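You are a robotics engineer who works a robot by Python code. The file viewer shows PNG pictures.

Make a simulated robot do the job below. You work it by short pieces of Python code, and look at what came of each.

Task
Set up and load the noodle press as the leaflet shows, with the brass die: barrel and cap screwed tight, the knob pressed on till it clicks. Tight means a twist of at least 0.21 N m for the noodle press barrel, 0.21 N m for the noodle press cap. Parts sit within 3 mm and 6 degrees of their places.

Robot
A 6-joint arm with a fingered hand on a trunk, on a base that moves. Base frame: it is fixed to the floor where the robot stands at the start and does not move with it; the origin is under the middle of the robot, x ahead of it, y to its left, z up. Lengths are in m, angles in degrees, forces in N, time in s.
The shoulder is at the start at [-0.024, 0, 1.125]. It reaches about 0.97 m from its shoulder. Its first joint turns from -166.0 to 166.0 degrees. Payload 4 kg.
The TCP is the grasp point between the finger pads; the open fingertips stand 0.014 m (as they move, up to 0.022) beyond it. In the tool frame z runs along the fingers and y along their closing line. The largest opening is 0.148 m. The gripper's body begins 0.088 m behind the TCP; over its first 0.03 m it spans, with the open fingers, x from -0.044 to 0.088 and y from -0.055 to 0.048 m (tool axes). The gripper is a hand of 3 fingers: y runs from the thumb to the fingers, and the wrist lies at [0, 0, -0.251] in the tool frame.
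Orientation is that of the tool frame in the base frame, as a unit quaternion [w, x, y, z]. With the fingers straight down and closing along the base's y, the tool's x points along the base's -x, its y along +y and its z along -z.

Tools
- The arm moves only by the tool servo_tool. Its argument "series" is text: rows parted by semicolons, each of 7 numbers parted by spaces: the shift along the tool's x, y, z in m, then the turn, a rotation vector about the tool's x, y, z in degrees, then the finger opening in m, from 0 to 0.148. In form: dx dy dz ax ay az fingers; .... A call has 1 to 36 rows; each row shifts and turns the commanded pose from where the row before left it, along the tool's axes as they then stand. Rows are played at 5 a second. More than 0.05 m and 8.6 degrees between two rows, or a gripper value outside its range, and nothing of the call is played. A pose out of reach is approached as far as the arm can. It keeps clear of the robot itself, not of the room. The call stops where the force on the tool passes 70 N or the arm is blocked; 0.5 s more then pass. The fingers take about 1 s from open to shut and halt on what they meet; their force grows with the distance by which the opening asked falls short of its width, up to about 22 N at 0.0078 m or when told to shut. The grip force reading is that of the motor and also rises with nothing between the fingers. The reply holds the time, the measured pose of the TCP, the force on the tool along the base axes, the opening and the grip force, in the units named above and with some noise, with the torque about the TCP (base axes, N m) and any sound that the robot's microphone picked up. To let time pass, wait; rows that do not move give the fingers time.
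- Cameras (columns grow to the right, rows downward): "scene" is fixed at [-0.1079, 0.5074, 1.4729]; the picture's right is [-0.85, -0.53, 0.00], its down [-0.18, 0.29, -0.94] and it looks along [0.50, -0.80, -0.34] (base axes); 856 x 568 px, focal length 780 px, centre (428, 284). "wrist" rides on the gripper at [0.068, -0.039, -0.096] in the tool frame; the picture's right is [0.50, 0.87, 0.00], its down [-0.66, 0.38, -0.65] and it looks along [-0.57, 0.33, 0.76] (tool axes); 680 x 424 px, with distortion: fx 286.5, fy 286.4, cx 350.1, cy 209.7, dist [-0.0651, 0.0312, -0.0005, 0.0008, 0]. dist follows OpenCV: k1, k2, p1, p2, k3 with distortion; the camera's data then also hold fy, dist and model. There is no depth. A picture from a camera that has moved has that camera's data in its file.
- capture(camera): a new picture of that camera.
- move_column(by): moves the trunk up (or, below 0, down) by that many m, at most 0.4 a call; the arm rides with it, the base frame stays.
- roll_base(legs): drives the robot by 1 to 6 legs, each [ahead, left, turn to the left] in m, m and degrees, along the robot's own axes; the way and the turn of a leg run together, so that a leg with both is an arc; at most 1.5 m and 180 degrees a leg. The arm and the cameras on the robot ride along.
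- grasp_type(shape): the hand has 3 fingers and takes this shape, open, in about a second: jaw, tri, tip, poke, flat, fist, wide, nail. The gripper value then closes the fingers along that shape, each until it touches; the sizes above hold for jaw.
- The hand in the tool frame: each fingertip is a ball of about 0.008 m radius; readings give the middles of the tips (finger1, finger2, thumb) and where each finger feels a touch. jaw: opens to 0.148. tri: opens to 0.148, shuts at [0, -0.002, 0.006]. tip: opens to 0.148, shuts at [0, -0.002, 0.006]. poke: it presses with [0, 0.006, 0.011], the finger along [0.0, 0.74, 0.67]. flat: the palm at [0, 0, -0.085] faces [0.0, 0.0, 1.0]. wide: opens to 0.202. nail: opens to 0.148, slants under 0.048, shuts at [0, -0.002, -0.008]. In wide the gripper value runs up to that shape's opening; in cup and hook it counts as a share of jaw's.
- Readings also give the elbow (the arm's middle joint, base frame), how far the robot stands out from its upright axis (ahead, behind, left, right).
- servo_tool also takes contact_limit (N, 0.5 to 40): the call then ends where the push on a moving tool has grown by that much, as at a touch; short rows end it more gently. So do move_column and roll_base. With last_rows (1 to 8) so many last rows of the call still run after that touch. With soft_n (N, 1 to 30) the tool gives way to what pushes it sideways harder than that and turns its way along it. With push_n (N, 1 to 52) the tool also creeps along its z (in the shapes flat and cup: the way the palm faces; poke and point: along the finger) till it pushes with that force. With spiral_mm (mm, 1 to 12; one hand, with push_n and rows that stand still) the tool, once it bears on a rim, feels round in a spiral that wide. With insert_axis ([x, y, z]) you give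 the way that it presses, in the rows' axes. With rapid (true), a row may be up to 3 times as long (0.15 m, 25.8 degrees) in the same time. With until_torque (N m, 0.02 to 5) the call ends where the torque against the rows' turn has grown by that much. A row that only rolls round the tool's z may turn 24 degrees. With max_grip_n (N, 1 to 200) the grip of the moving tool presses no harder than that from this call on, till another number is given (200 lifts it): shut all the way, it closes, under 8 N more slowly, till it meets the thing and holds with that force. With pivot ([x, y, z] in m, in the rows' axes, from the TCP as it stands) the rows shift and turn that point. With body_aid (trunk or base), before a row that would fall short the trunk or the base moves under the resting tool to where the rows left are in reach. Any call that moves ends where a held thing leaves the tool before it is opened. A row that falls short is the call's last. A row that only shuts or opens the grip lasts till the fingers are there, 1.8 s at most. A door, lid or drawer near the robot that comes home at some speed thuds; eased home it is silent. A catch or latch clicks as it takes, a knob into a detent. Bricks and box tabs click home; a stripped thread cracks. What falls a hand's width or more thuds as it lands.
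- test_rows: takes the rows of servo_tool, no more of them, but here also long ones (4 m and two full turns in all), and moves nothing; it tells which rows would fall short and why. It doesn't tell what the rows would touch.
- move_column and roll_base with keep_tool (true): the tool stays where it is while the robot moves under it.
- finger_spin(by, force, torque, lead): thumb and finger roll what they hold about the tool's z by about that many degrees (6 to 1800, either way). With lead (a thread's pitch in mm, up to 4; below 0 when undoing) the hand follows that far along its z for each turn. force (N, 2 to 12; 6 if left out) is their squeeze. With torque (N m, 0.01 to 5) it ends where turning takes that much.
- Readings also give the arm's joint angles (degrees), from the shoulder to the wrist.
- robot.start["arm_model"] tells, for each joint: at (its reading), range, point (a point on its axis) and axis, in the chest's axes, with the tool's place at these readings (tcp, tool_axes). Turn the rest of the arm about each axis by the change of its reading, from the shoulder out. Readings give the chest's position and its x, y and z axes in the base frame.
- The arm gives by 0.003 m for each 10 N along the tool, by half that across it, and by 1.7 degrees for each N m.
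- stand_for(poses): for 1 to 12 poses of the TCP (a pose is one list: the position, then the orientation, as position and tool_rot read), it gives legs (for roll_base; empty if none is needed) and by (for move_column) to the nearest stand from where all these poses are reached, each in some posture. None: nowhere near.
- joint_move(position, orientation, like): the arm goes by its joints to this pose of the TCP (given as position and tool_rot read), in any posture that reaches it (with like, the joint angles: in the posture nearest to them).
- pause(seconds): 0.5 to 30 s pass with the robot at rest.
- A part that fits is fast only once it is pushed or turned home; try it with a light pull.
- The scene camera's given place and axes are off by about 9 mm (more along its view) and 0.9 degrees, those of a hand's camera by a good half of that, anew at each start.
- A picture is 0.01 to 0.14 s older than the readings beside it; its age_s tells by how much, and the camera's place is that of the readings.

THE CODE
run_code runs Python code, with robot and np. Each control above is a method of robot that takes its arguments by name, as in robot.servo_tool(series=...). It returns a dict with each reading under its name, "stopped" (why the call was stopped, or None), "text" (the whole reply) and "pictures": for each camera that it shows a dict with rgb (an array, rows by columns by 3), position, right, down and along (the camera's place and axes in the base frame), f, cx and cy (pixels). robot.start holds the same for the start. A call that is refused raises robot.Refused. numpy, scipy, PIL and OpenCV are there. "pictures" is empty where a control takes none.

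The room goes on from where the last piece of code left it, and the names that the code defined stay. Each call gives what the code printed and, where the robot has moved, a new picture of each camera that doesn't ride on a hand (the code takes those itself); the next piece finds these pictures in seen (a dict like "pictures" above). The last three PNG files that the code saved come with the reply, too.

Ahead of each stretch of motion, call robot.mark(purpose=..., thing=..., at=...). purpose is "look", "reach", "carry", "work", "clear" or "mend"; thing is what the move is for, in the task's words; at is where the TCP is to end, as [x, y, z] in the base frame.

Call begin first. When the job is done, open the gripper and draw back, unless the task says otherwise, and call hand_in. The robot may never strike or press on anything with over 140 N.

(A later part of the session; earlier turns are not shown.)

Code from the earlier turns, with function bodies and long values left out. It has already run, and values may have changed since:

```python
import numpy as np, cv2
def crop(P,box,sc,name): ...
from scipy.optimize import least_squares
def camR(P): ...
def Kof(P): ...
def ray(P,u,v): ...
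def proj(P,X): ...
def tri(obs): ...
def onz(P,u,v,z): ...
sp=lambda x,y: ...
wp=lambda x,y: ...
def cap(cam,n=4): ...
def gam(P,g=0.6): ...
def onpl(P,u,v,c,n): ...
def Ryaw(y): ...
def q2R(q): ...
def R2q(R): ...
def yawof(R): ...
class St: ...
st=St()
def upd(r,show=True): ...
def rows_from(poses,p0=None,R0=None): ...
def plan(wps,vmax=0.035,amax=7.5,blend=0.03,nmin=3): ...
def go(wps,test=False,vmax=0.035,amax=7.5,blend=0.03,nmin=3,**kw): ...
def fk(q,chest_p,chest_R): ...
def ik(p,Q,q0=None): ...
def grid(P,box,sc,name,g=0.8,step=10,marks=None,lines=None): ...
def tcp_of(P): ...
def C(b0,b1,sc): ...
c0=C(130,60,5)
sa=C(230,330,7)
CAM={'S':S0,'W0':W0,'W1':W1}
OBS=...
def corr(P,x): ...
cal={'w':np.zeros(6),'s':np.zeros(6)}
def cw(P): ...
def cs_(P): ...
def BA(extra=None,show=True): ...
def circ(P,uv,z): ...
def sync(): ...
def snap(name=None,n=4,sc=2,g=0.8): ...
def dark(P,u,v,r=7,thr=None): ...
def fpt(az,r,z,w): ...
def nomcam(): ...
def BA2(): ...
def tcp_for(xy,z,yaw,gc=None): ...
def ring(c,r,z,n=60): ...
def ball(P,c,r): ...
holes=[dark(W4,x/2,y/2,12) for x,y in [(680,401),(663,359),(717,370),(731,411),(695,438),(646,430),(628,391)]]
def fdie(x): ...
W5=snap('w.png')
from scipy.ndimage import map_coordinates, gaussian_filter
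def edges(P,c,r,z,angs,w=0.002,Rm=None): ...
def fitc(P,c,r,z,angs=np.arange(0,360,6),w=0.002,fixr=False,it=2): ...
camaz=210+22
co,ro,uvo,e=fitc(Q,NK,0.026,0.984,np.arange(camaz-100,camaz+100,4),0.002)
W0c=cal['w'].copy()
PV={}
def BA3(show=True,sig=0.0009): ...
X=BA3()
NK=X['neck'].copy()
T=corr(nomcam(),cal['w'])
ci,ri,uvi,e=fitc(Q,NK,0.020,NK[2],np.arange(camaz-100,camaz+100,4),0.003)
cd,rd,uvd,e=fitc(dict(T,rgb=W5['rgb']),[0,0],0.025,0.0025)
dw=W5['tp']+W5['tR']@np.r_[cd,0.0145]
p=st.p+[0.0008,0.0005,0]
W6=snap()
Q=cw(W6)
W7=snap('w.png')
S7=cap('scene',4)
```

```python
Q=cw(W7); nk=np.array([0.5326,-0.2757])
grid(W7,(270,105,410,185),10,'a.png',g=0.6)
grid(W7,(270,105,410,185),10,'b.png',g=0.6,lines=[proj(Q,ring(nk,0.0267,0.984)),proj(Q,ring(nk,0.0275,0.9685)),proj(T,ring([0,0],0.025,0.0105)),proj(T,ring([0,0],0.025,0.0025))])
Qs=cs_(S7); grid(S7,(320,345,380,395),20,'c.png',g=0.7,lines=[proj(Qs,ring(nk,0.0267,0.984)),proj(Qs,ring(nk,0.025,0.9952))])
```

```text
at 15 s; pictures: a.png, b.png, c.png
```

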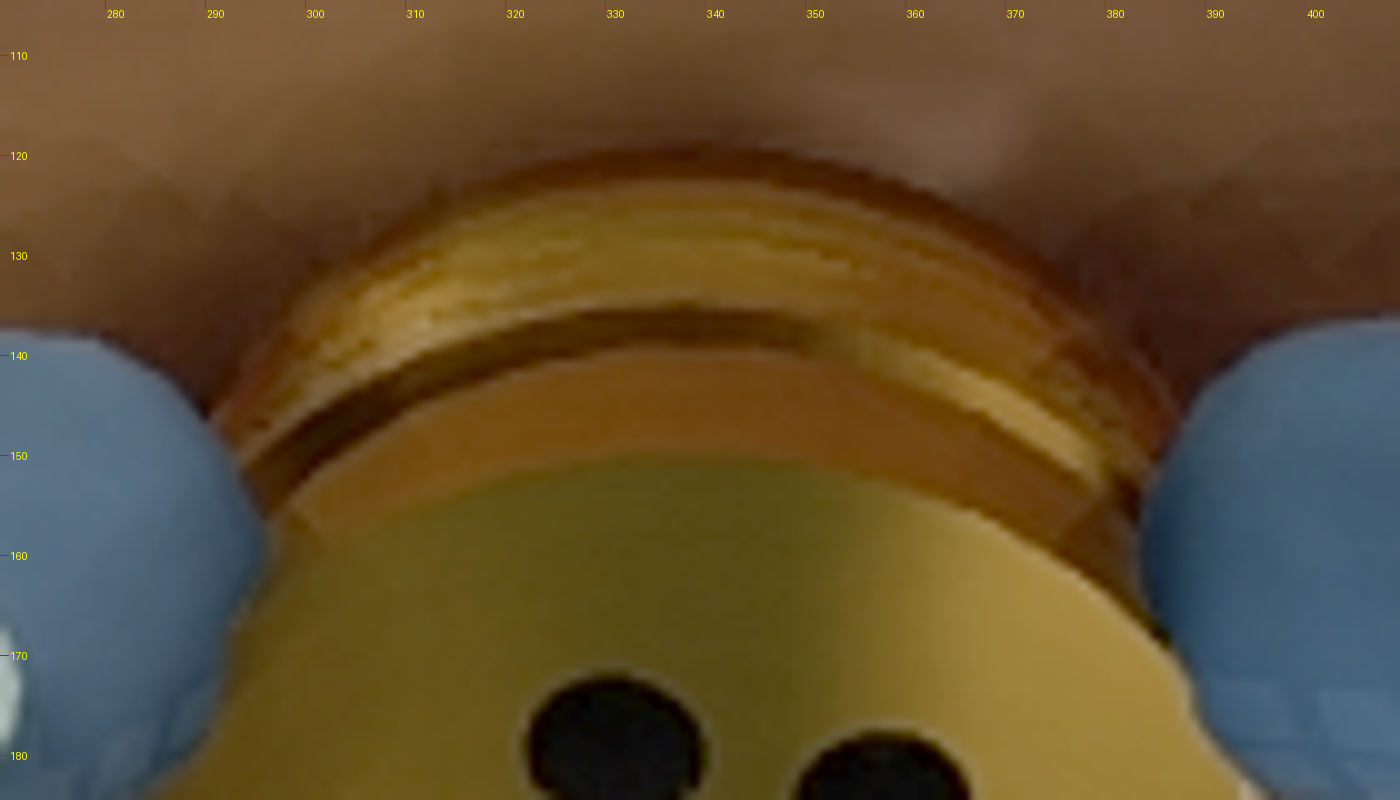

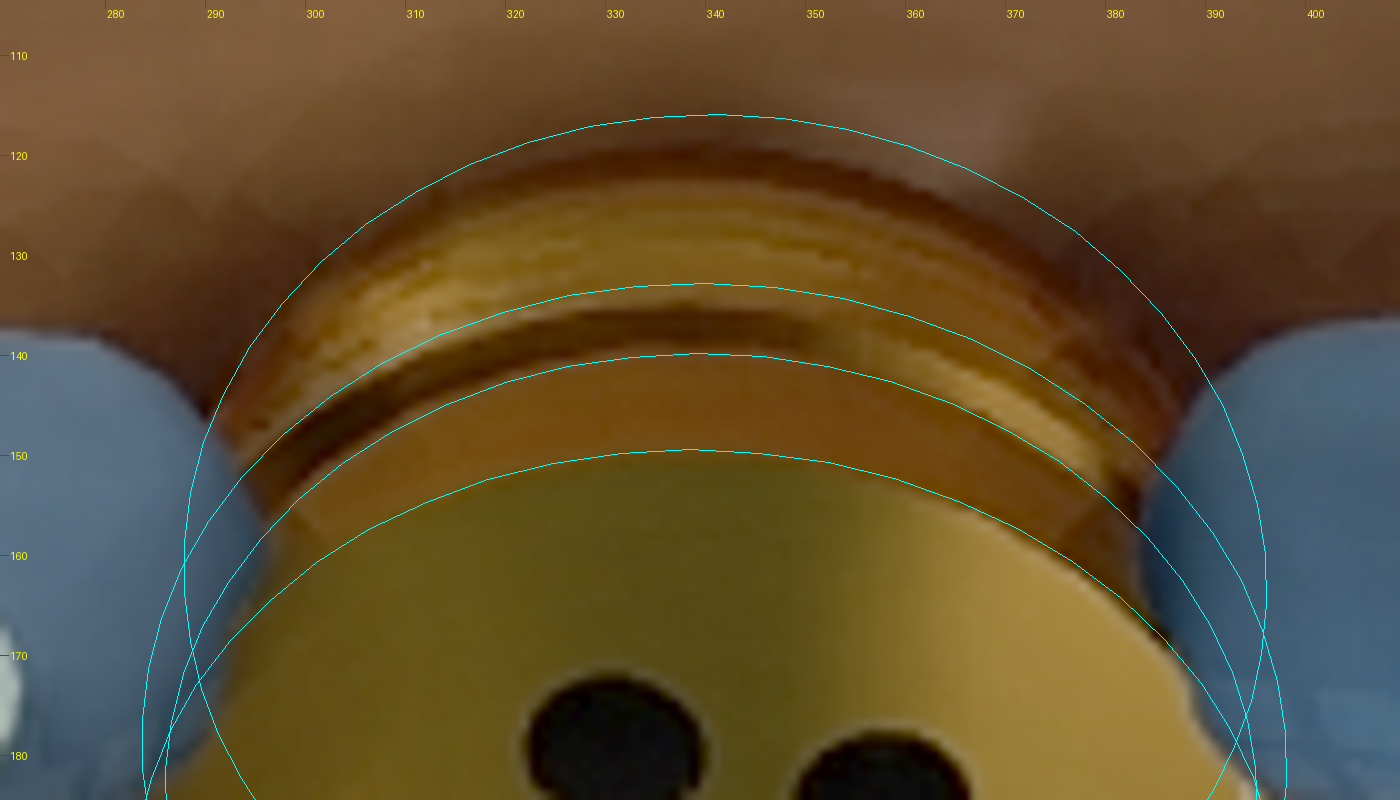

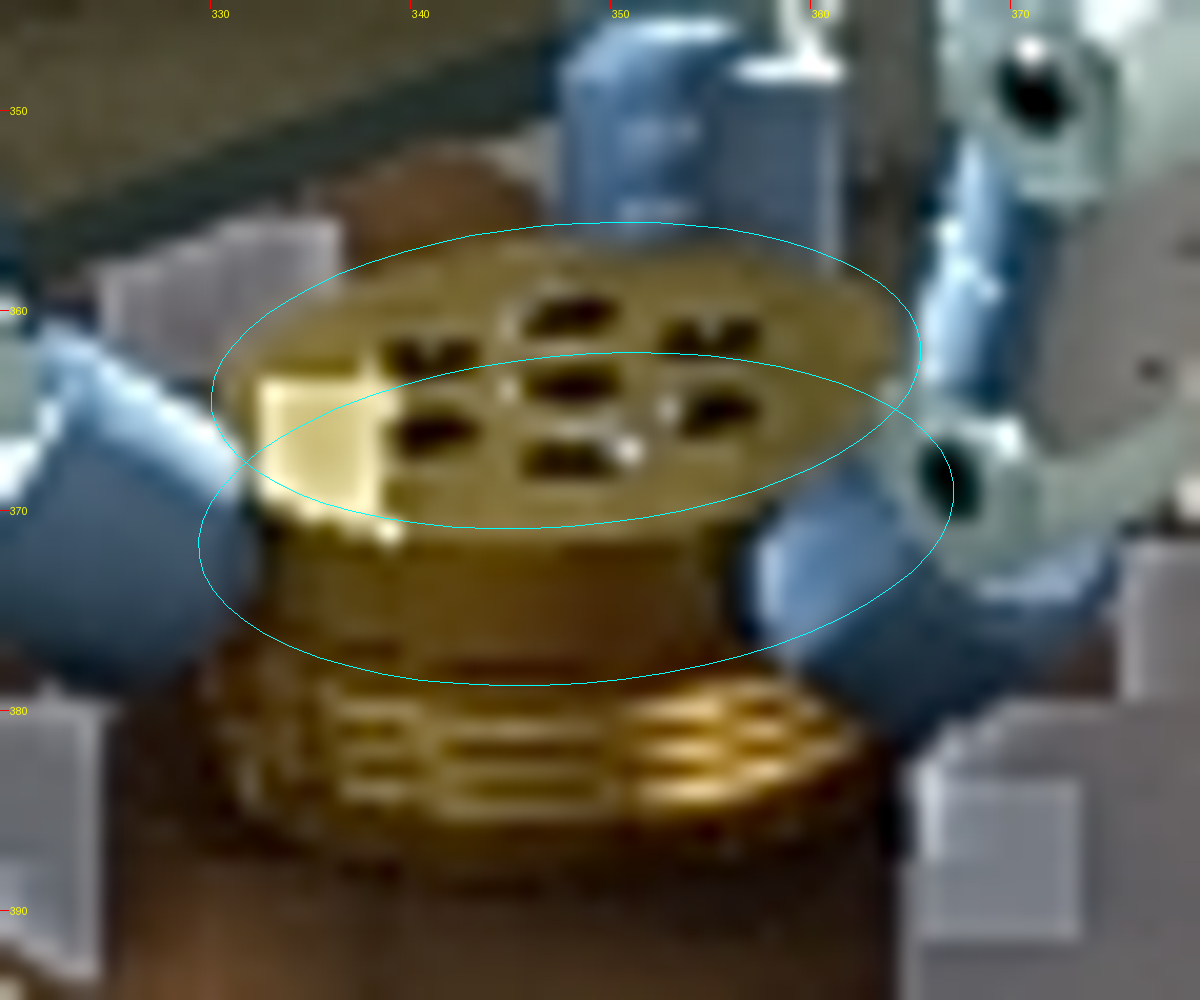

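```python
def grip(g,n=1,**kw):
    r=robot.servo_tool(series=';'.join(['0 0 0 0 0 0 %.4f'%g]*n),**kw); st.g=g; return upd(r)
robot.mark(purpose='clear',thing='brass die',at=[0.5325,-0.2757,1.06])
p0,R0=st.p.copy(),st.R.copy()
st.g=0.072
P=[(st.p.copy(),st.R.copy(),0.072)]+plan([((st.p[0],st.p[1],1.065),22,0.075),((0.50,-0.31,1.075),22,0.075)],vmax=0.03,blend=0.025)
r=upd(robot.servo_tool(series=rows_from(P))); st.g=0.075
W8=snap('w.png'); S8=cap('scene',4)
Qs=cs_(S8); grid(S8,(320,345,380,395),20,'c.png',g=0.7,lines=[proj(Qs,ring(nk,0.025,0.992))])
```

```text
time: 18.1 | position: [0.4999, -0.31, 1.0754] | contact_force: [0.6, 0.1, 0.7] | torque: [0.02, -0.01, 0.0] | width: 0.0731 | gripper_force: 0.0 | fingertips: [[0.0392, 0.0229, 0.0057], [-0.0393, 0.0226, 0.0057], [0.0, -0.0446, 0.0064]] | joint angles: [32.3, 33.0, 0.0, 67.4, 4.5, 73.3, -145.4] | joints allow a turn about the tool's z of: [310.0, -20.0] | robot x, y, heading: [0.0008, 0.0043, 0.1] | chest position: [-0.0541, -0.0008, 1.1299]
   yaw 22.01 tilt [0.0468 0.3592] stopped: None
tcp [ 0.5001 -0.311   1.0748] yaw 21.96 [0.0892 0.3111]
at 18 s; pictures: scene, w.png, c.png
```

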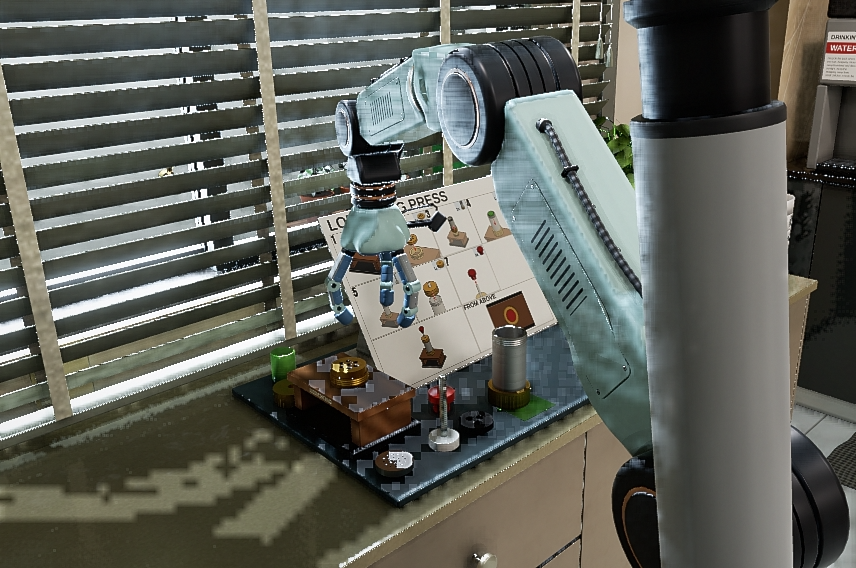

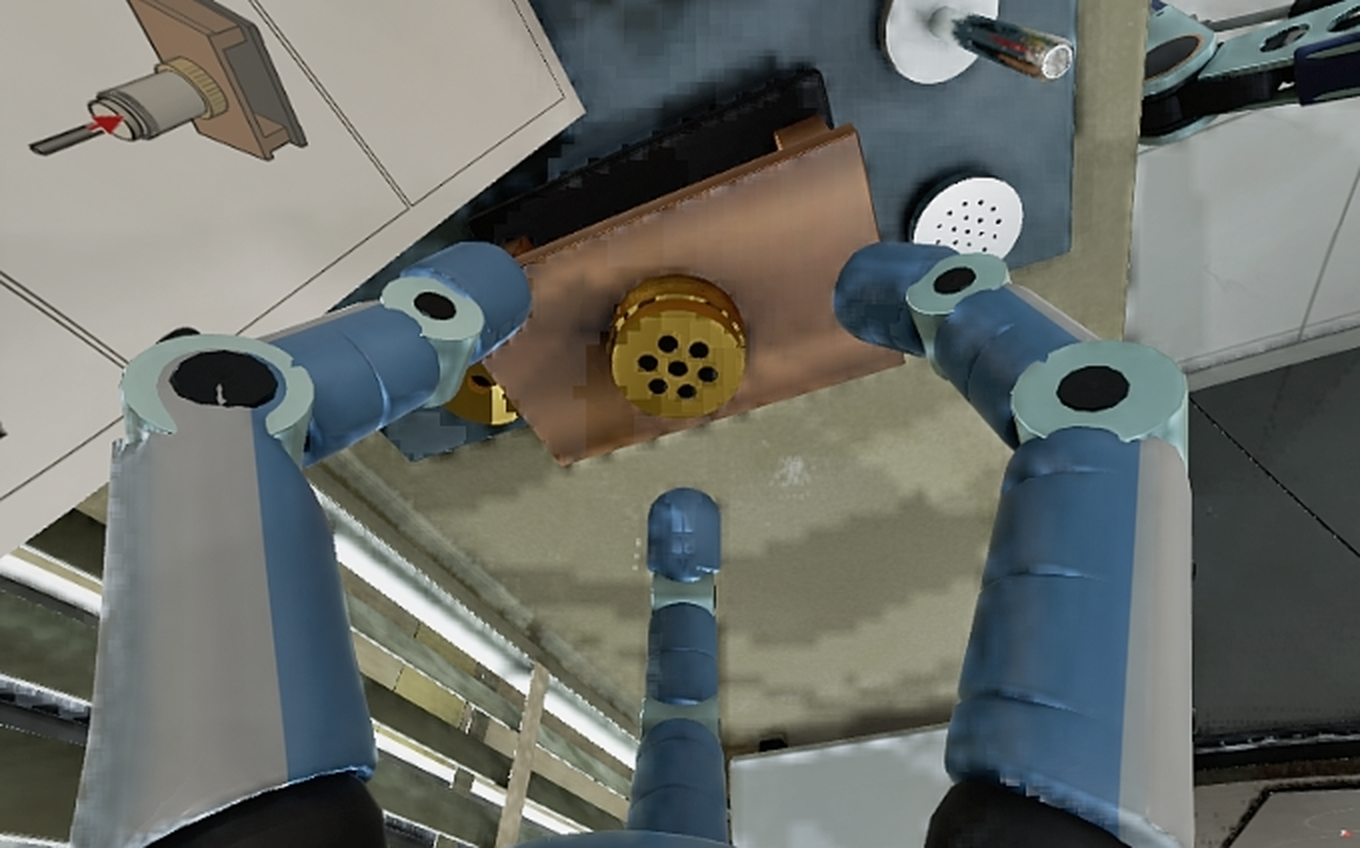

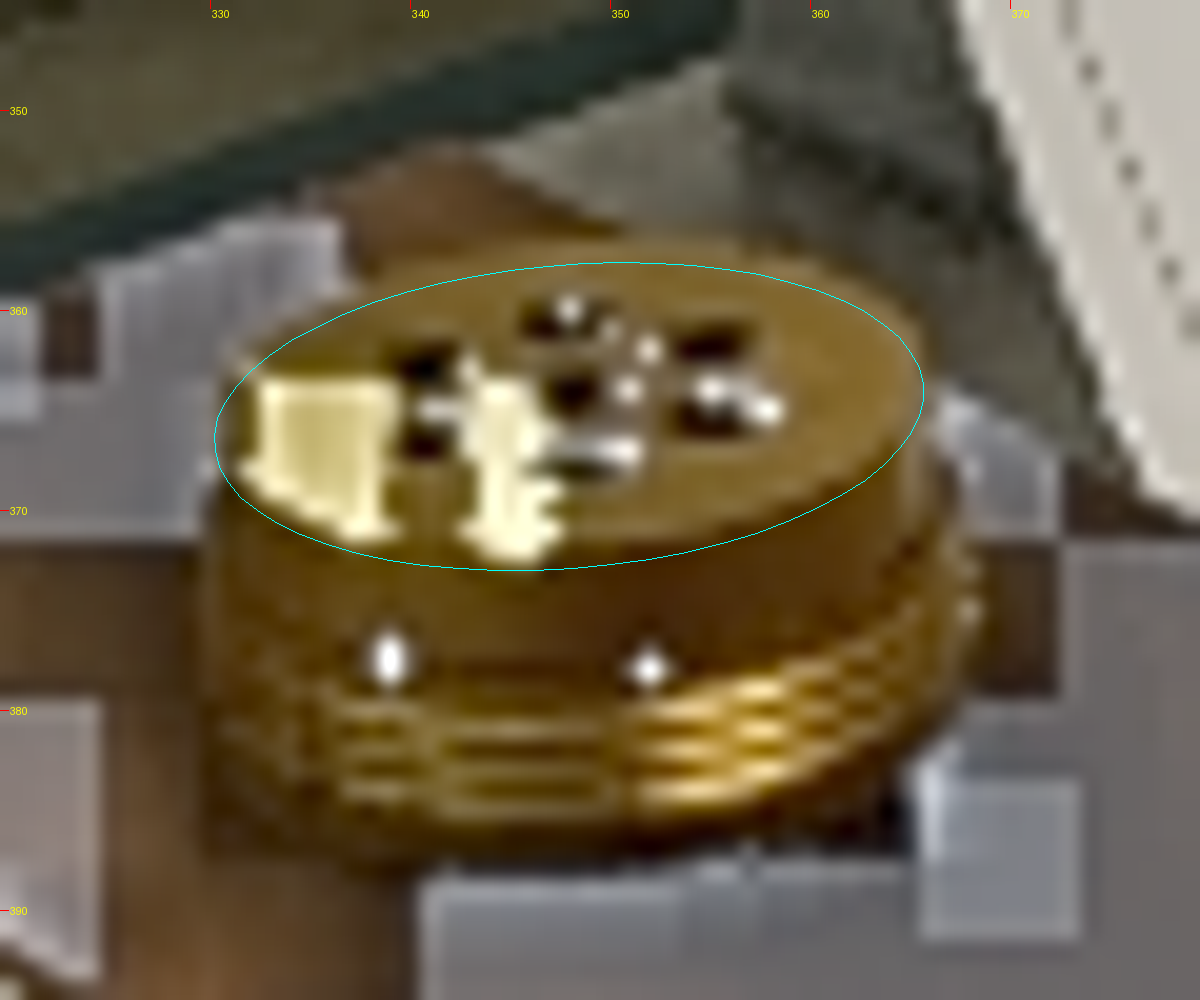

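```python
w2=lambda x,y:(x/2-.5,y/2-.5)
CAM['W8']=W8; CAM['W7']=W7
OBS['W8']=dict(die2=dark(W8,338.5,184,5),lc=w2(585,113),fc=w2(564,97),gp=w2(410,205),c4=w2(858,139),c2=w2(565,467),c1=w2(905,363),mf=w2(415,461),mc=w2(1071,251),stem=w2(1055,62))
OBS['W7']=dict(steel=dark(W7,558,93.5,3),c3=w2(282,286),c2=w2(512,529),mc=w2(1251,221),gp=w2(166,97))
OBS['S']['die2']=(348.2,364.0)
X=BA3()
for nm in ('W1','W2'):
    for z in (1.009,1.012):
        c,r_,uv,e=fitc(PV[nm],[0.3685,-0.4548],0.022,z,w=0.0015); c2,r2,uv2,e2=fitc(PV[nm],[0.3685,-0.4548],0.0252,z,w=0.0015); print(nm,z,c,r_,len(uv),c2,r2,len(uv2))
c,r_,uv,e=fitc(PV['W8'],nk,0.025,X['die2'][2],np.arange(-30,140,5)); print('die',c,r_,len(uv),e)
```

```text
wrist [ 4.4393 -0.3763  0.1383] [-0.3157  0.0074  0.4124] sd [0.3246 0.5157 1.4513] [0.1498 0.1169 0.1665]
W1 [0.2 0.1 0.4] {}
W0 [-0.1  0.5  1. ] {'ak': [-1.3, 0.5], 'mc': [-0.1, 1.0], 'c1': [-0.9, 0.7], 'neck': [-0.2, 1.0]}
W2 [ 0.6 -0.  -0.8] {}
W3 [ 0.4  0.2 -0.1] {}
W5 [-0.1 -0.6 -0.1] {}
W8 [-0.5 -0.1  0.3] {'gp': [-0.0, 1.2]}
W7 [-0.7  0.1 -0.6] {}
{'ak': [0.5361, -0.4713, 0.974], 'black': [0.3716, -0.3542, 0.9111], 'c1': [0.4652, -0.2055, 0.9687], 'c2': [0.6285, -0.2511, 0.9681], 'c3': [0.6003, -0.3479, 0.9694], 'c4': [0.4383, -0.299, 0.9679], 'die': [0.4416, -0.5002, 0.9121], 'die2': [0.5328, -0.2761, 0.9936], 'fc': [0.5235, -0.366, 0.9096], 'gA': [0.3014, -0.4743, 0.8966], 'gB': [0.3206, -0.4071, 0.8966], 'gD': [0.3683, -0.4933, 0.8963], 'gp': [0.5659, -0.3765, 0.9844], 'gq': [0.4746, -0.5598, 0.9097], 'lc': [0.5227, -0.3558, 0.9031], 'mc': [0.3725, -0.1581, 0.8948], 'mf': [0.7752, -0.274, 0.8947], 'neck': [0.5329, -0.2759, 0.984], 'pist': [0.3898, -0.2963, 0.9104], 'steel': [0.4134, -0.2098, 0.9105], 'stem': [0.3902, -0.2964, 1.0005]}
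W1 1.009 [ 0.3689 -0.4537] 0.022024197552768472 50 [ 0.3694 -0.4535] 0.025419916505413854 58
W1 1.012 [ 0.3678 -0.4541] 0.021744427938347764 50 [ 0.3683 -0.4539] 0.025091654931279645 58
W2 1.009 [ 0.3695 -0.4539] 0.02252562396814738 44 [ 0.3691 -0.4544] 0.024707398323211133 34
W2 1.012 [ 0.3688 -0.4549] 0.023231326017173686 31 [ 0.3701 -0.4559] 0.024781136374776015 43
die [ 0.5331 -0.2758] 0.0247428413141706 23 0.2039016508006506
at 18 s; pictures: none, as the robot has not moved
```

```python
BR=np.array([0.369,-0.454])
robot.mark(purpose='reach',thing='noodle press barrel',at=[0.369,-0.454,0.972])
r=go([((*BR,1.075),20,0.075),((*BR,0.972),20,0.075)],vmax=0.03,blend=0.025)
W9=snap('w.png'); S9=cap('scene',4)
crop(gam(S9),(440,260,580,430),6,'s.png')
```

```text
time: 20.8 | position: [0.3707, -0.4546, 0.9738] | contact_force: [-0.2, -1.1, 0.3] | torque: [-0.04, -0.01, -0.01] | width: 0.0731 | gripper_force: 0.0 | fingertips: [[0.0392, 0.0229, 0.0057], [-0.0393, 0.0226, 0.0057], [0.0, -0.0446, 0.0064]] | joint angles: [50.2, 38.6, 0.0, 77.4, 6.6, 59.2, -163.4] | joints allow a turn about the tool's z of: [330.0, -10.0] | robot x, y, heading: [0.0008, 0.0043, 0.1] | chest position: [-0.0542, -0.0008, 1.1299]
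   yaw 20.04 tilt [-0.0929 -0.1327] stopped: None
tcp [ 0.3694 -0.4548  0.974 ] yaw 20.03 [-0.0863 -0.2138]
at 21 s; pictures: scene, w.png, s.png
```

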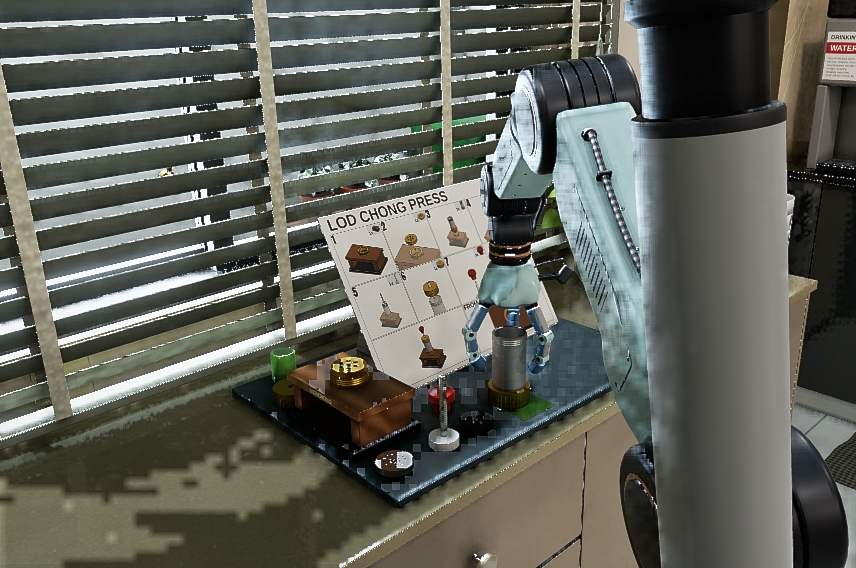

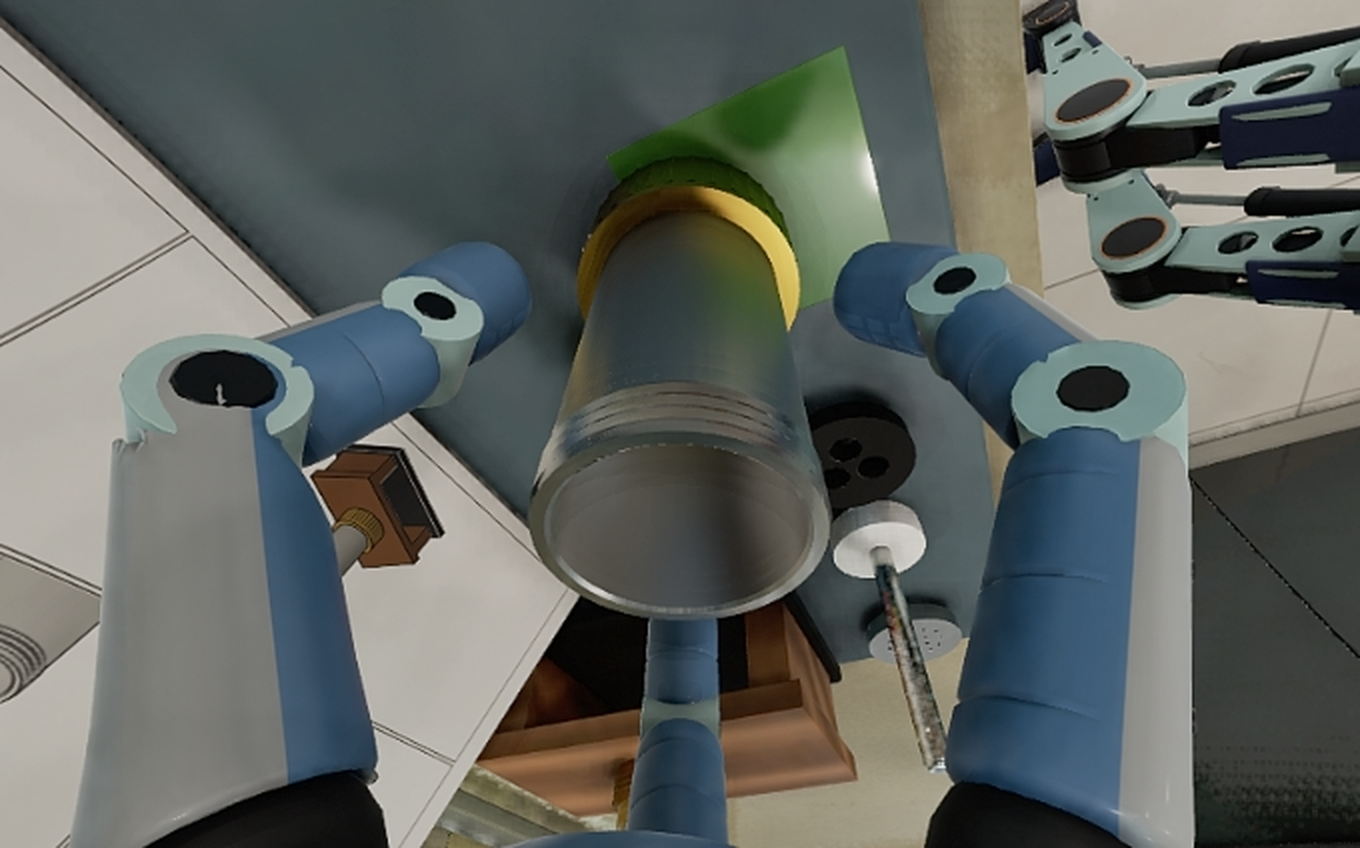

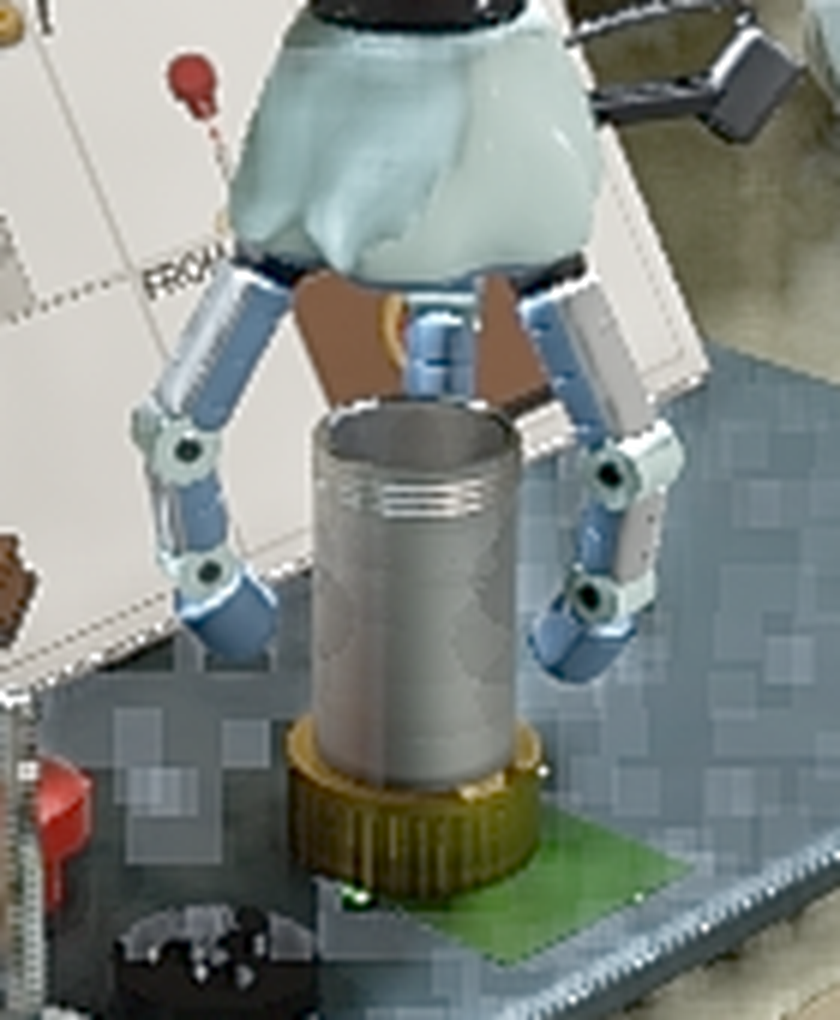

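```python
def TC(P): return dict(corr(nomcam(),cal['w']),rgb=P['rgb'])
T9=TC(W9)
for z in (-0.035,-0.037,-0.039):
    c,r_,uv,e=fitc(T9,[0,0],0.022,z,w=0.0015); print('top inner',z,c,r_,len(uv),round(e,2))
for z in (0.048,0.050,0.052,0.054):
    c2,r2,uv2,e=fitc(T9,[0,0],0.032,z,np.arange(-30-110,-30+110,4),w=0.003); print('collar',z,c2,r2,len(uv2),round(e,2))
grid(W9,(240,60,440,330),4.5,'a.png',marks=np.r_[uv,uv2],lines=[proj(T9,ring(c2,r2,0.0775))])
```

```text
top inner -0.035 [0.0008 0.0006] 0.021926192688708816 39 0.25
top inner -0.037 [ 0.0006 -0.0003] 0.023353151444387873 36 0.24
top inner -0.039 [ 0.0025 -0.0007] 0.022205686813440435 31 0.36
collar 0.048 [0.0009 0.0001] 0.030981994504584758 44 0.08
collar 0.05 [-0.      0.0006] 0.03140089222322956 44 0.08
collar 0.052 [-0.001   0.0011] 0.031844459162206656 44 0.08
collar 0.054 [-0.002   0.0016] 0.03227375884561013 44 0.07
at 21 s; pictures: a.png
```

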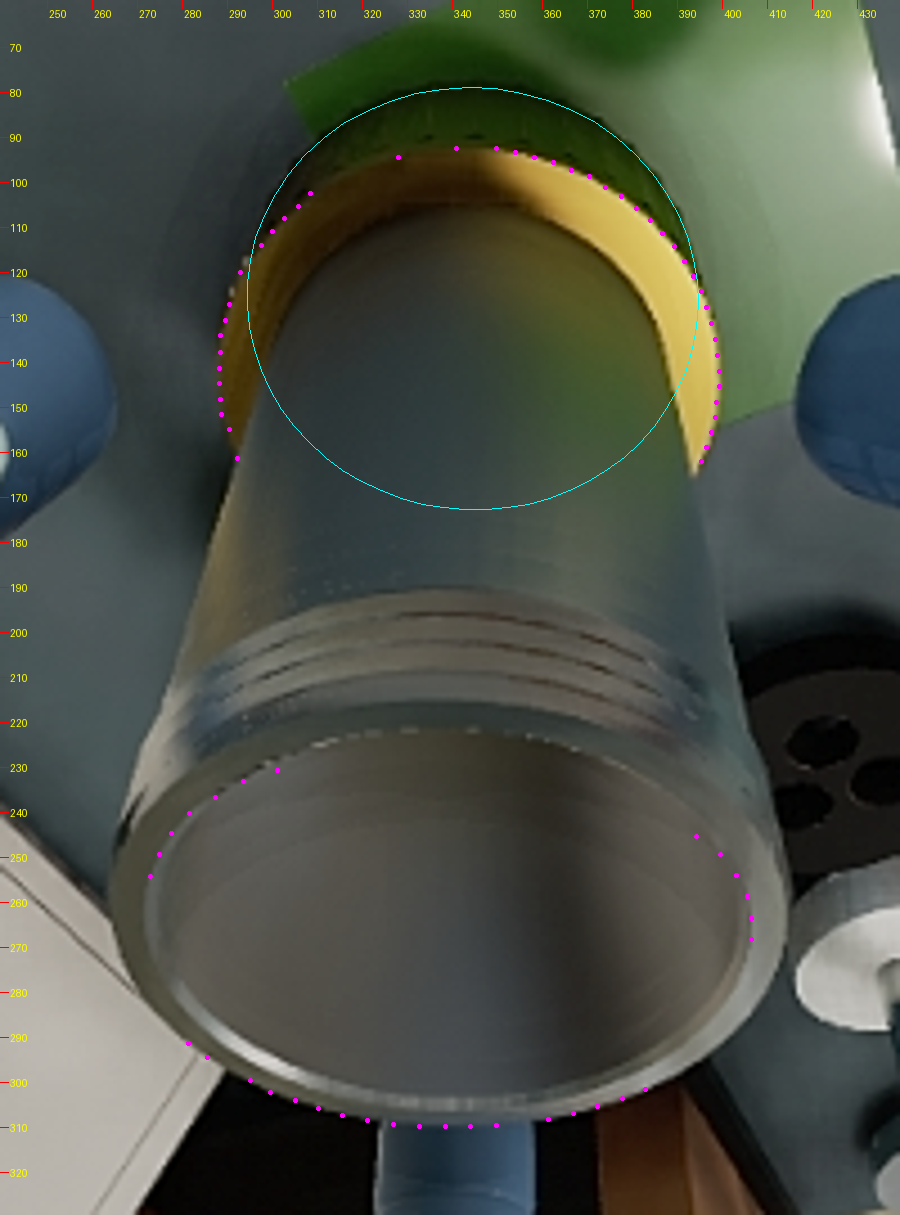

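```python
r=grip(0.035,2,max_grip_n=16)
W10=snap()
robot.mark(purpose='carry',thing='noodle press barrel',at=[0.533,-0.276,1.055])
nk=np.array([0.5329,-0.276])
wps=[((st.p[0],st.p[1],1.09),22,0.035),((*nk,1.115),46,0.035)]
r=go(wps,vmax=0.03,blend=0.04)
W11=snap('w.png'); S11=cap('scene',4)
crop(gam(S11),(280,220,430,420),5,'s.png')
```

```text
time: 22.2 | position: [0.3692, -0.4539, 0.9748] | contact_force: [0.1, -0.5, -0.4] | mean force: [0.2, -0.07, 0.07] | torque: [0.01, -0.01, 0.02] | width: 0.0465 | gripper_force: 16.0 | fingertips: [[0.025, 0.0167, 0.0057], [-0.0258, 0.0154, 0.0048], [0.0, -0.0285, 0.0056]] | touch: [[0.0222, 0.0129, 0.0057], [-0.0216, 0.0116, 0.0041], [0.0013, -0.0241, 0.0052]] | joint angles: [50.2, 38.6, 0.0, 77.5, 6.6, 59.0, -163.4] | joints allow a turn about the tool's z of: [330.0, -10.0] | robot x, y, heading: [0.0008, 0.0043, 0.1] | chest position: [-0.0541, -0.0009, 1.1299]
   yaw 20.04 tilt [-0.0929 -0.1327] stopped: None
tcp [ 0.3694 -0.4549  0.9735] yaw 20.04 [-0.0918 -0.2426]
time: 25.6 | position: [0.5349, -0.2755, 1.1136] | contact_force: [0.1, 0.3, -3.6] | torque: [0.03, 0.01, -0.05] | width: 0.0466 | gripper_force: 15.7 | fingertips: [[0.0259, 0.0149, 0.0051], [-0.0258, 0.0154, 0.0048], [-0.0002, -0.0298, 0.0049]] | touch: [[0.022, 0.0115, 0.005], [-0.0217, 0.012, 0.0051], [0.001, -0.0243, 0.006]] | joint angles: [27.8, 34.6, 0.0, 57.8, 3.4, 81.1, -163.8] | joints allow a turn about the tool's z of: [330.0, 0.0] | robot x, y, heading: [0.0008, 0.0043, 0.1] | chest position: [-0.0541, -0.0008, 1.1299]
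   yaw 45.80 tilt [-0.1056 -0.0446] stopped: None
tcp [ 0.5338 -0.2758  1.1134] yaw 45.62 [-0.2097 -0.0846]
at 26 s; pictures: scene, w.png, s.png
```

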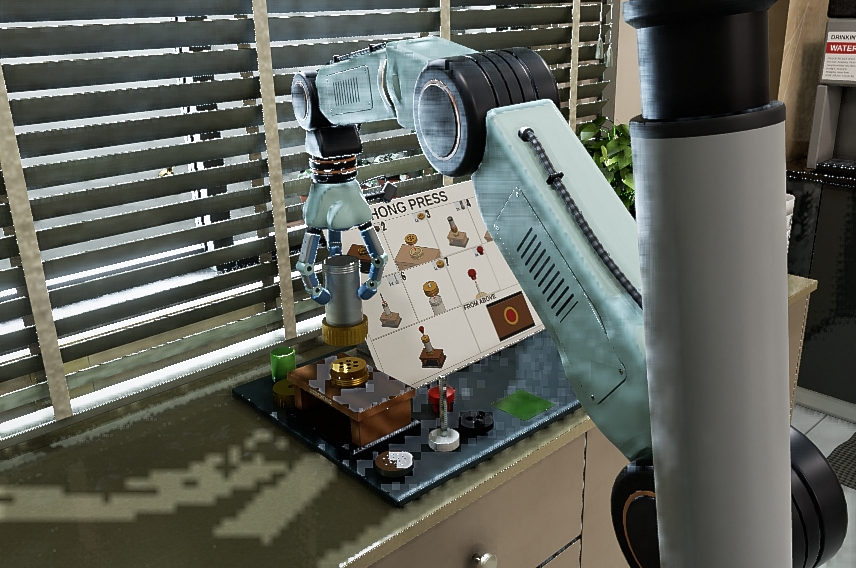

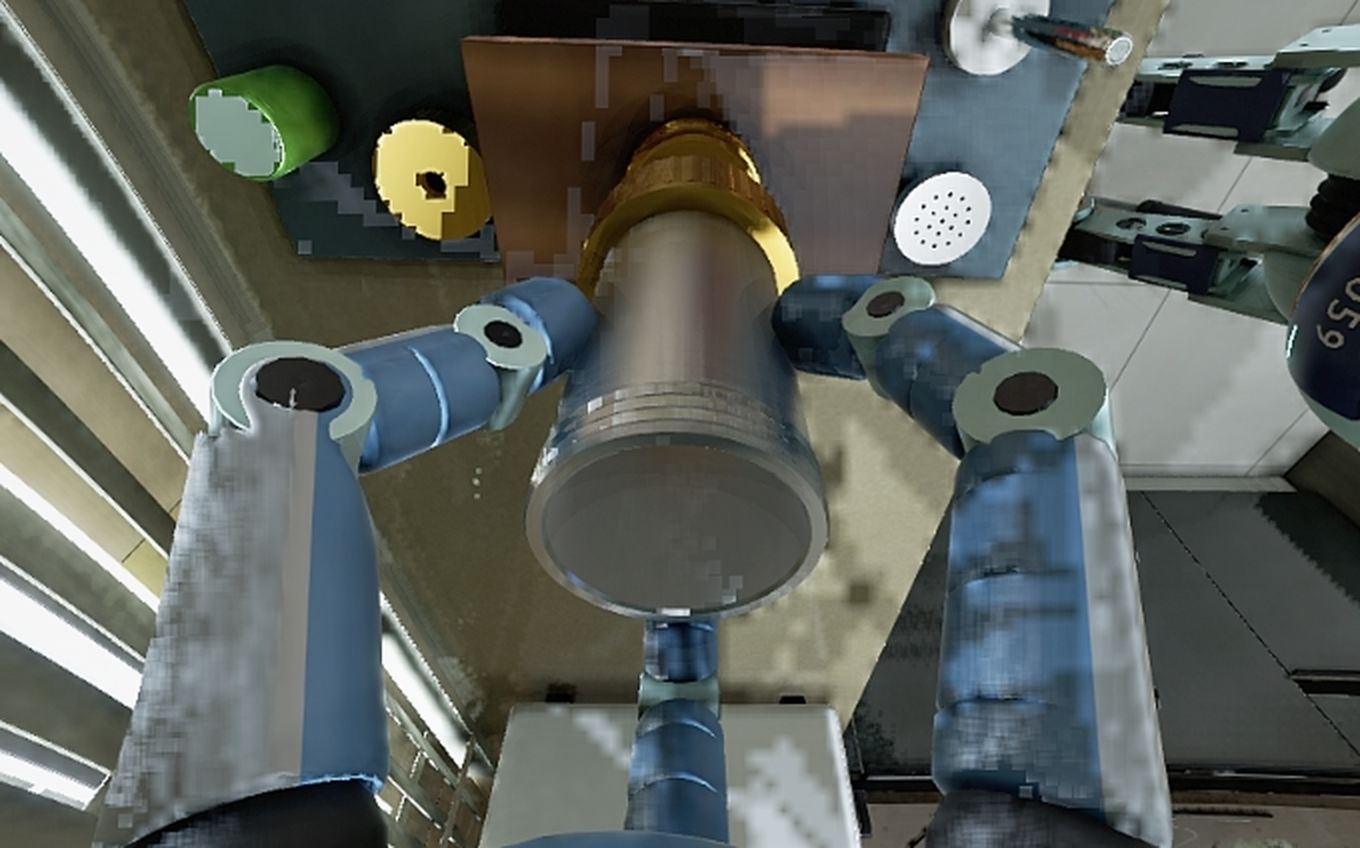

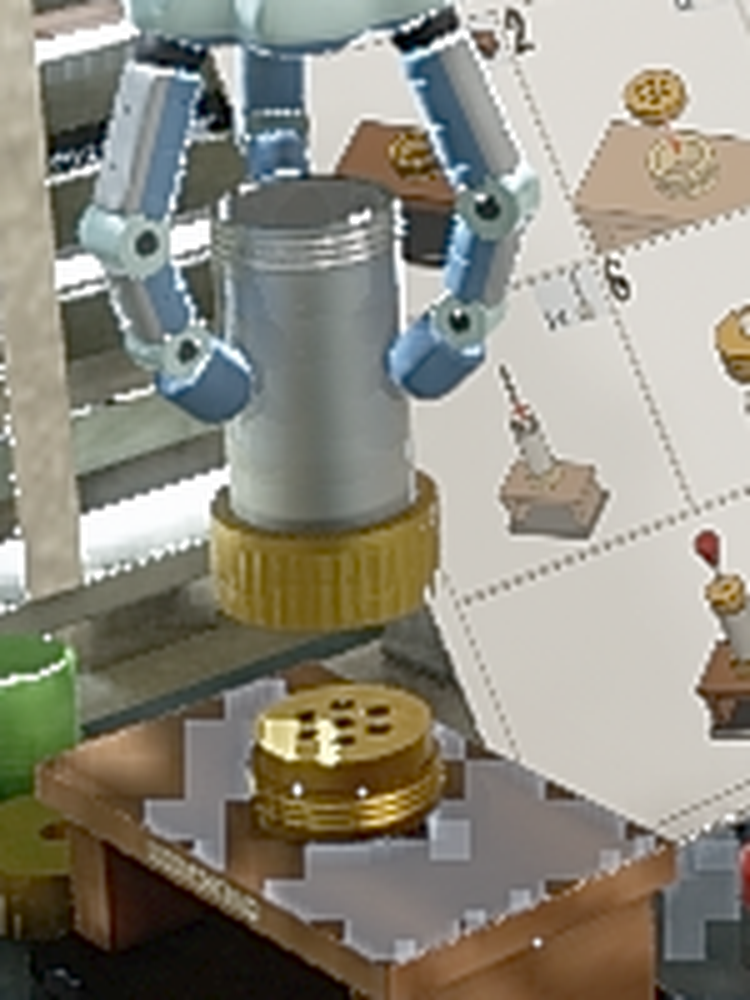

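```python
T11=TC(W11)
c2,r2,uv2,e=fitc(T11,[0,0],0.0314,0.050,np.arange(-30-110,-30+110,4),w=0.002); print('collar',c2,r2,len(uv2),round(e,2))
for P in (W9,W10,W11):
    c,r_,uv,e=fitc(TC(P),[0,0],0.0253,-0.0358,np.r_[np.arange(60,240,4)],w=0.001); print('top outer',c,r_,len(uv),round(e,2))
grid(W11,(220,0,480,160),5.3,'a.png',marks=uv2,g=0.7); grid(W11,(80,0,280,150),7,'b.png',g=0.8)
```

```text
collar [-0.0001  0.0006] 0.0314013376405 31 0.2
top outer [0.0006 0.0006] 0.02509728454934658 41 0.07
top outer [-0.0002  0.001 ] 0.02527547159530144 42 0.05
top outer [0.0001 0.0004] 0.0252270451521004 39 0.07
at 26 s; pictures: a.png, b.png
```

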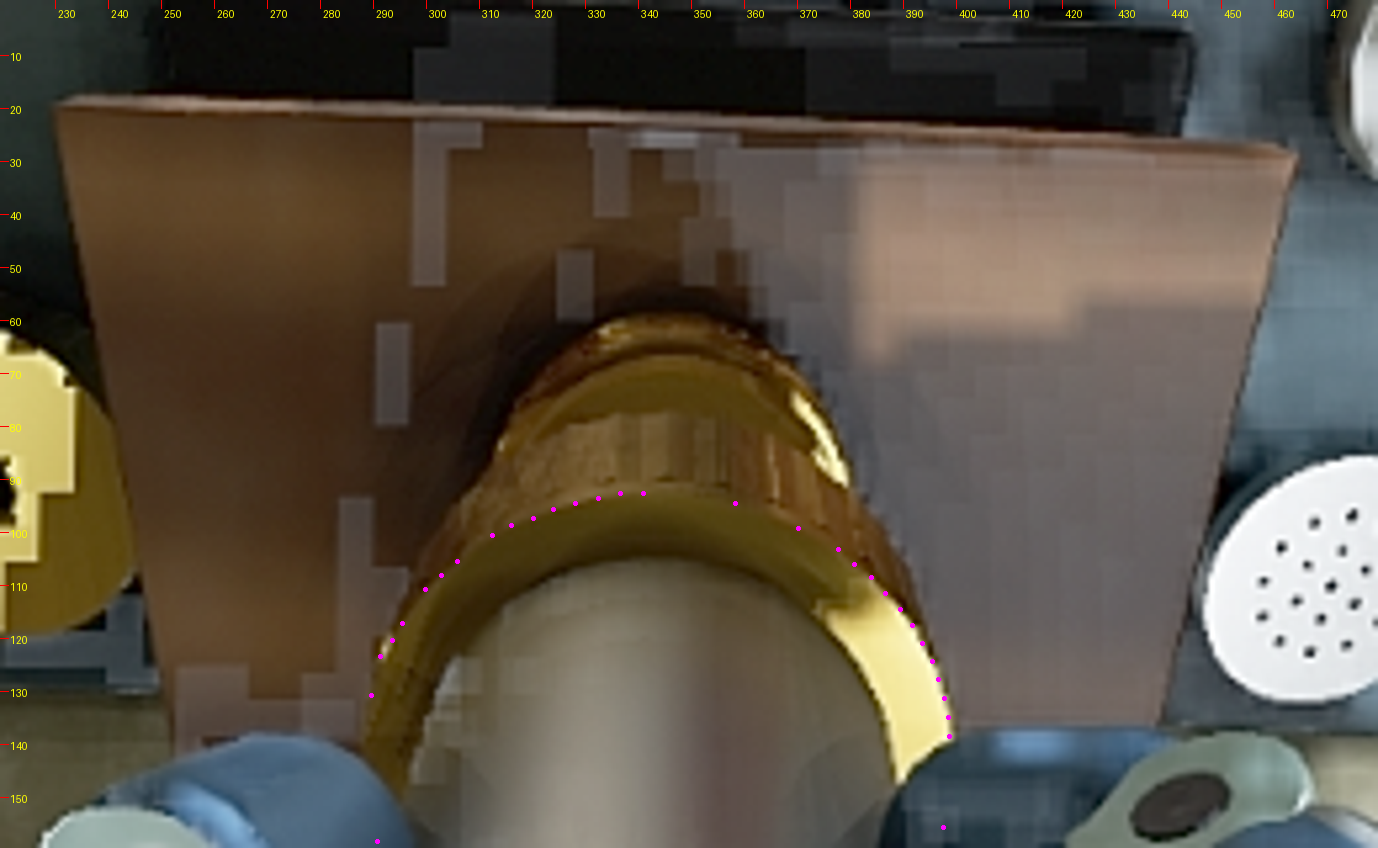

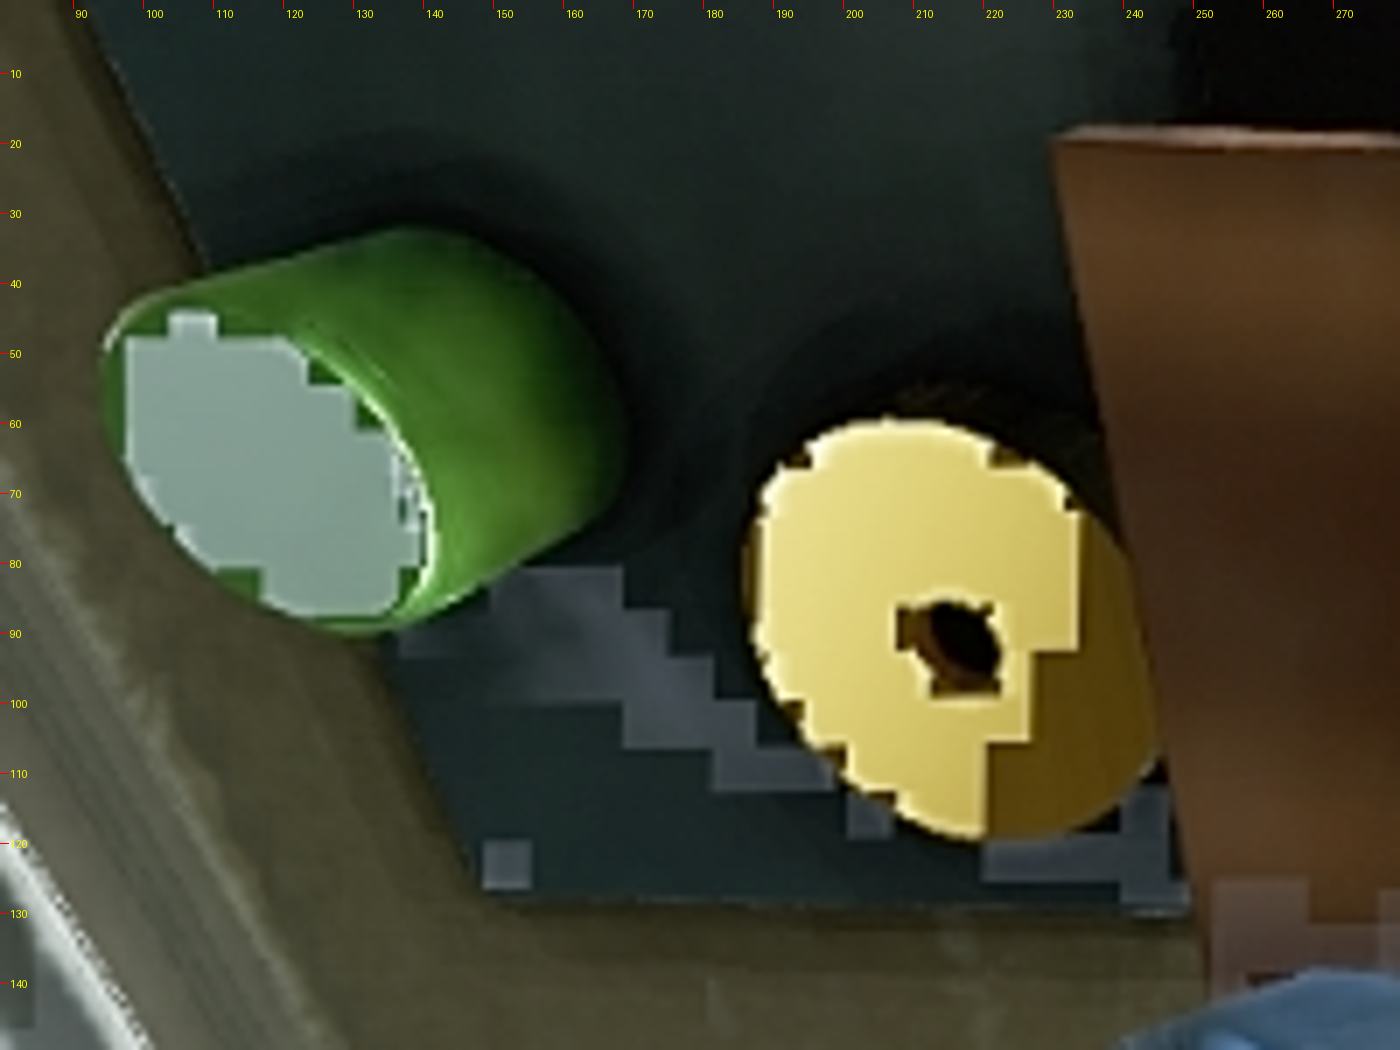

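```python
aa=C(220,0,5.3);bb=C(80,0,7)
CAM['W11']=W11
OBS['W11']=dict(steel=aa(1331,586),c3=bb(1053,141),c4=aa(1299,160),mc=w2(1004,277),mf=bb(487,901),stem=w2(1120,50),cap=bb(947,645),dough=bb(268,463))
OBS['S'].update(cap=sa(434,396),dough=sa(370,155))
OBS['W0'].update(dough=c0(388,1132))
OBS['W8'].update(cap=w2(481,379))
X=BA3()
def tcp_ba(nm):
    Tn=corr(nomcam(),cal['w']); R=camR(PV[nm]).T@camR(Tn); return PV[nm]['position']-R@Tn['position'],R
p,R=tcp_ba('W11'); print('tcp BA',p,np.degrees(R[:2,2]),'reading',W11['tp'])
cb=p+R@np.array([0,0.0006,0.0775]); print('collar bottom',cb,'delta',(X['die2']-cb)*1000)
Qs=cs_(S11); grid(S11,(310,310,385,395),13,'c.png',g=0.7,lines=[proj(Qs,ring(cb,0.0318,cb[2])),proj(Qs,ring(X['die2'],0.025,X['die2'][2]))])
Q=PV['W11']; grid(W11,(280,40,410,130),10,'a.png',g=0.7,lines=[proj(Q,ring(cb,0.0318,cb[2])),proj(Q,ring(X['die2'],0.025,X['die2'][2]))])
grid(W11,(80,0,280,150),7,'b.png',g=0.8,lines=[proj(Q,ring(X['cap'],0.031,X['cap'][2])),proj(Q,ring(X['cap'],0.031,0.895)),proj(Q,ring(X['dough'],0.0195,X['dough'][2])),proj(Q,ring(X['dough'],0.0195,0.895))])
```

```text
wrist [ 4.4437 -0.5849 -0.1151] [-0.221   0.0089  0.4299] sd [0.3232 0.5051 1.4105] [0.1343 0.1131 0.1502]
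W1 [0.1 0.1 0.4] {}
W0 [-0.3  0.5  0.9] {'ak': [-1.2, 0.4], 'mc': [-0.1, 1.0], 'mf': [1.0, -0.5], 'neck': [-0.1, 0.9]}
W2 [ 0.6 -0.1 -0.8] {}
W3 [ 0.6  0.3 -0.1] {}
W5 [-0.  -0.5  0.2] {}
W8 [-0.7 -0.   0.9] {'gp': [0.2, 1.0], 'c4': [0.0, -1.8], 'c2': [-0.5, -1.0], 'cap': [-0.6, 1.8]}
W7 [-0.5  0.2 -0.3] {}
W11 [ 0.2 -0.5 -1.3] {}
{'ak': [0.5362, -0.4712, 0.9743], 'black': [0.3716, -0.3542, 0.9116], 'c1': [0.4651, -0.2056, 0.9694], 'c2': [0.6285, -0.251, 0.9688], 'c3': [0.6, -0.3477, 0.9703], 'c4': [0.438, -0.2998, 0.9688], 'cap': [0.6643, -0.2952, 0.9174], 'die': [0.4417, -0.5002, 0.9123], 'die2': [0.5327, -0.276, 0.9943], 'dough': [0.7212, -0.3416, 0.9449], 'fc': [0.5237, -0.3659, 0.91], 'gA': [0.3016, -0.4743, 0.8968], 'gB': [0.3206, -0.4071, 0.897], 'gD': [0.3684, -0.4932, 0.8964], 'gp': [0.566, -0.3764, 0.9848], 'gq': [0.4748, -0.5598, 0.9097], 'lc': [0.5229, -0.3556, 0.9035], 'mc': [0.3726, -0.1582, 0.8955], 'mf': [0.7755, -0.2736, 0.8956], 'neck': [0.5329, -0.2759, 0.9846], 'pist': [0.3898, -0.2963, 0.9109], 'steel': [0.4136, -0.2098, 0.911], 'stem': [0.3901, -0.2963, 1.0011]}
tcp BA [ 0.534  -0.2763  1.1121] [-0.2633 -0.1071] reading [ 0.5338 -0.2758  1.1134]
collar bottom [ 0.5332 -0.276   1.0346] delta [ -0.4624   0.0474 -40.3129]
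at 26 s; pictures: c.png, a.png, b.png
```

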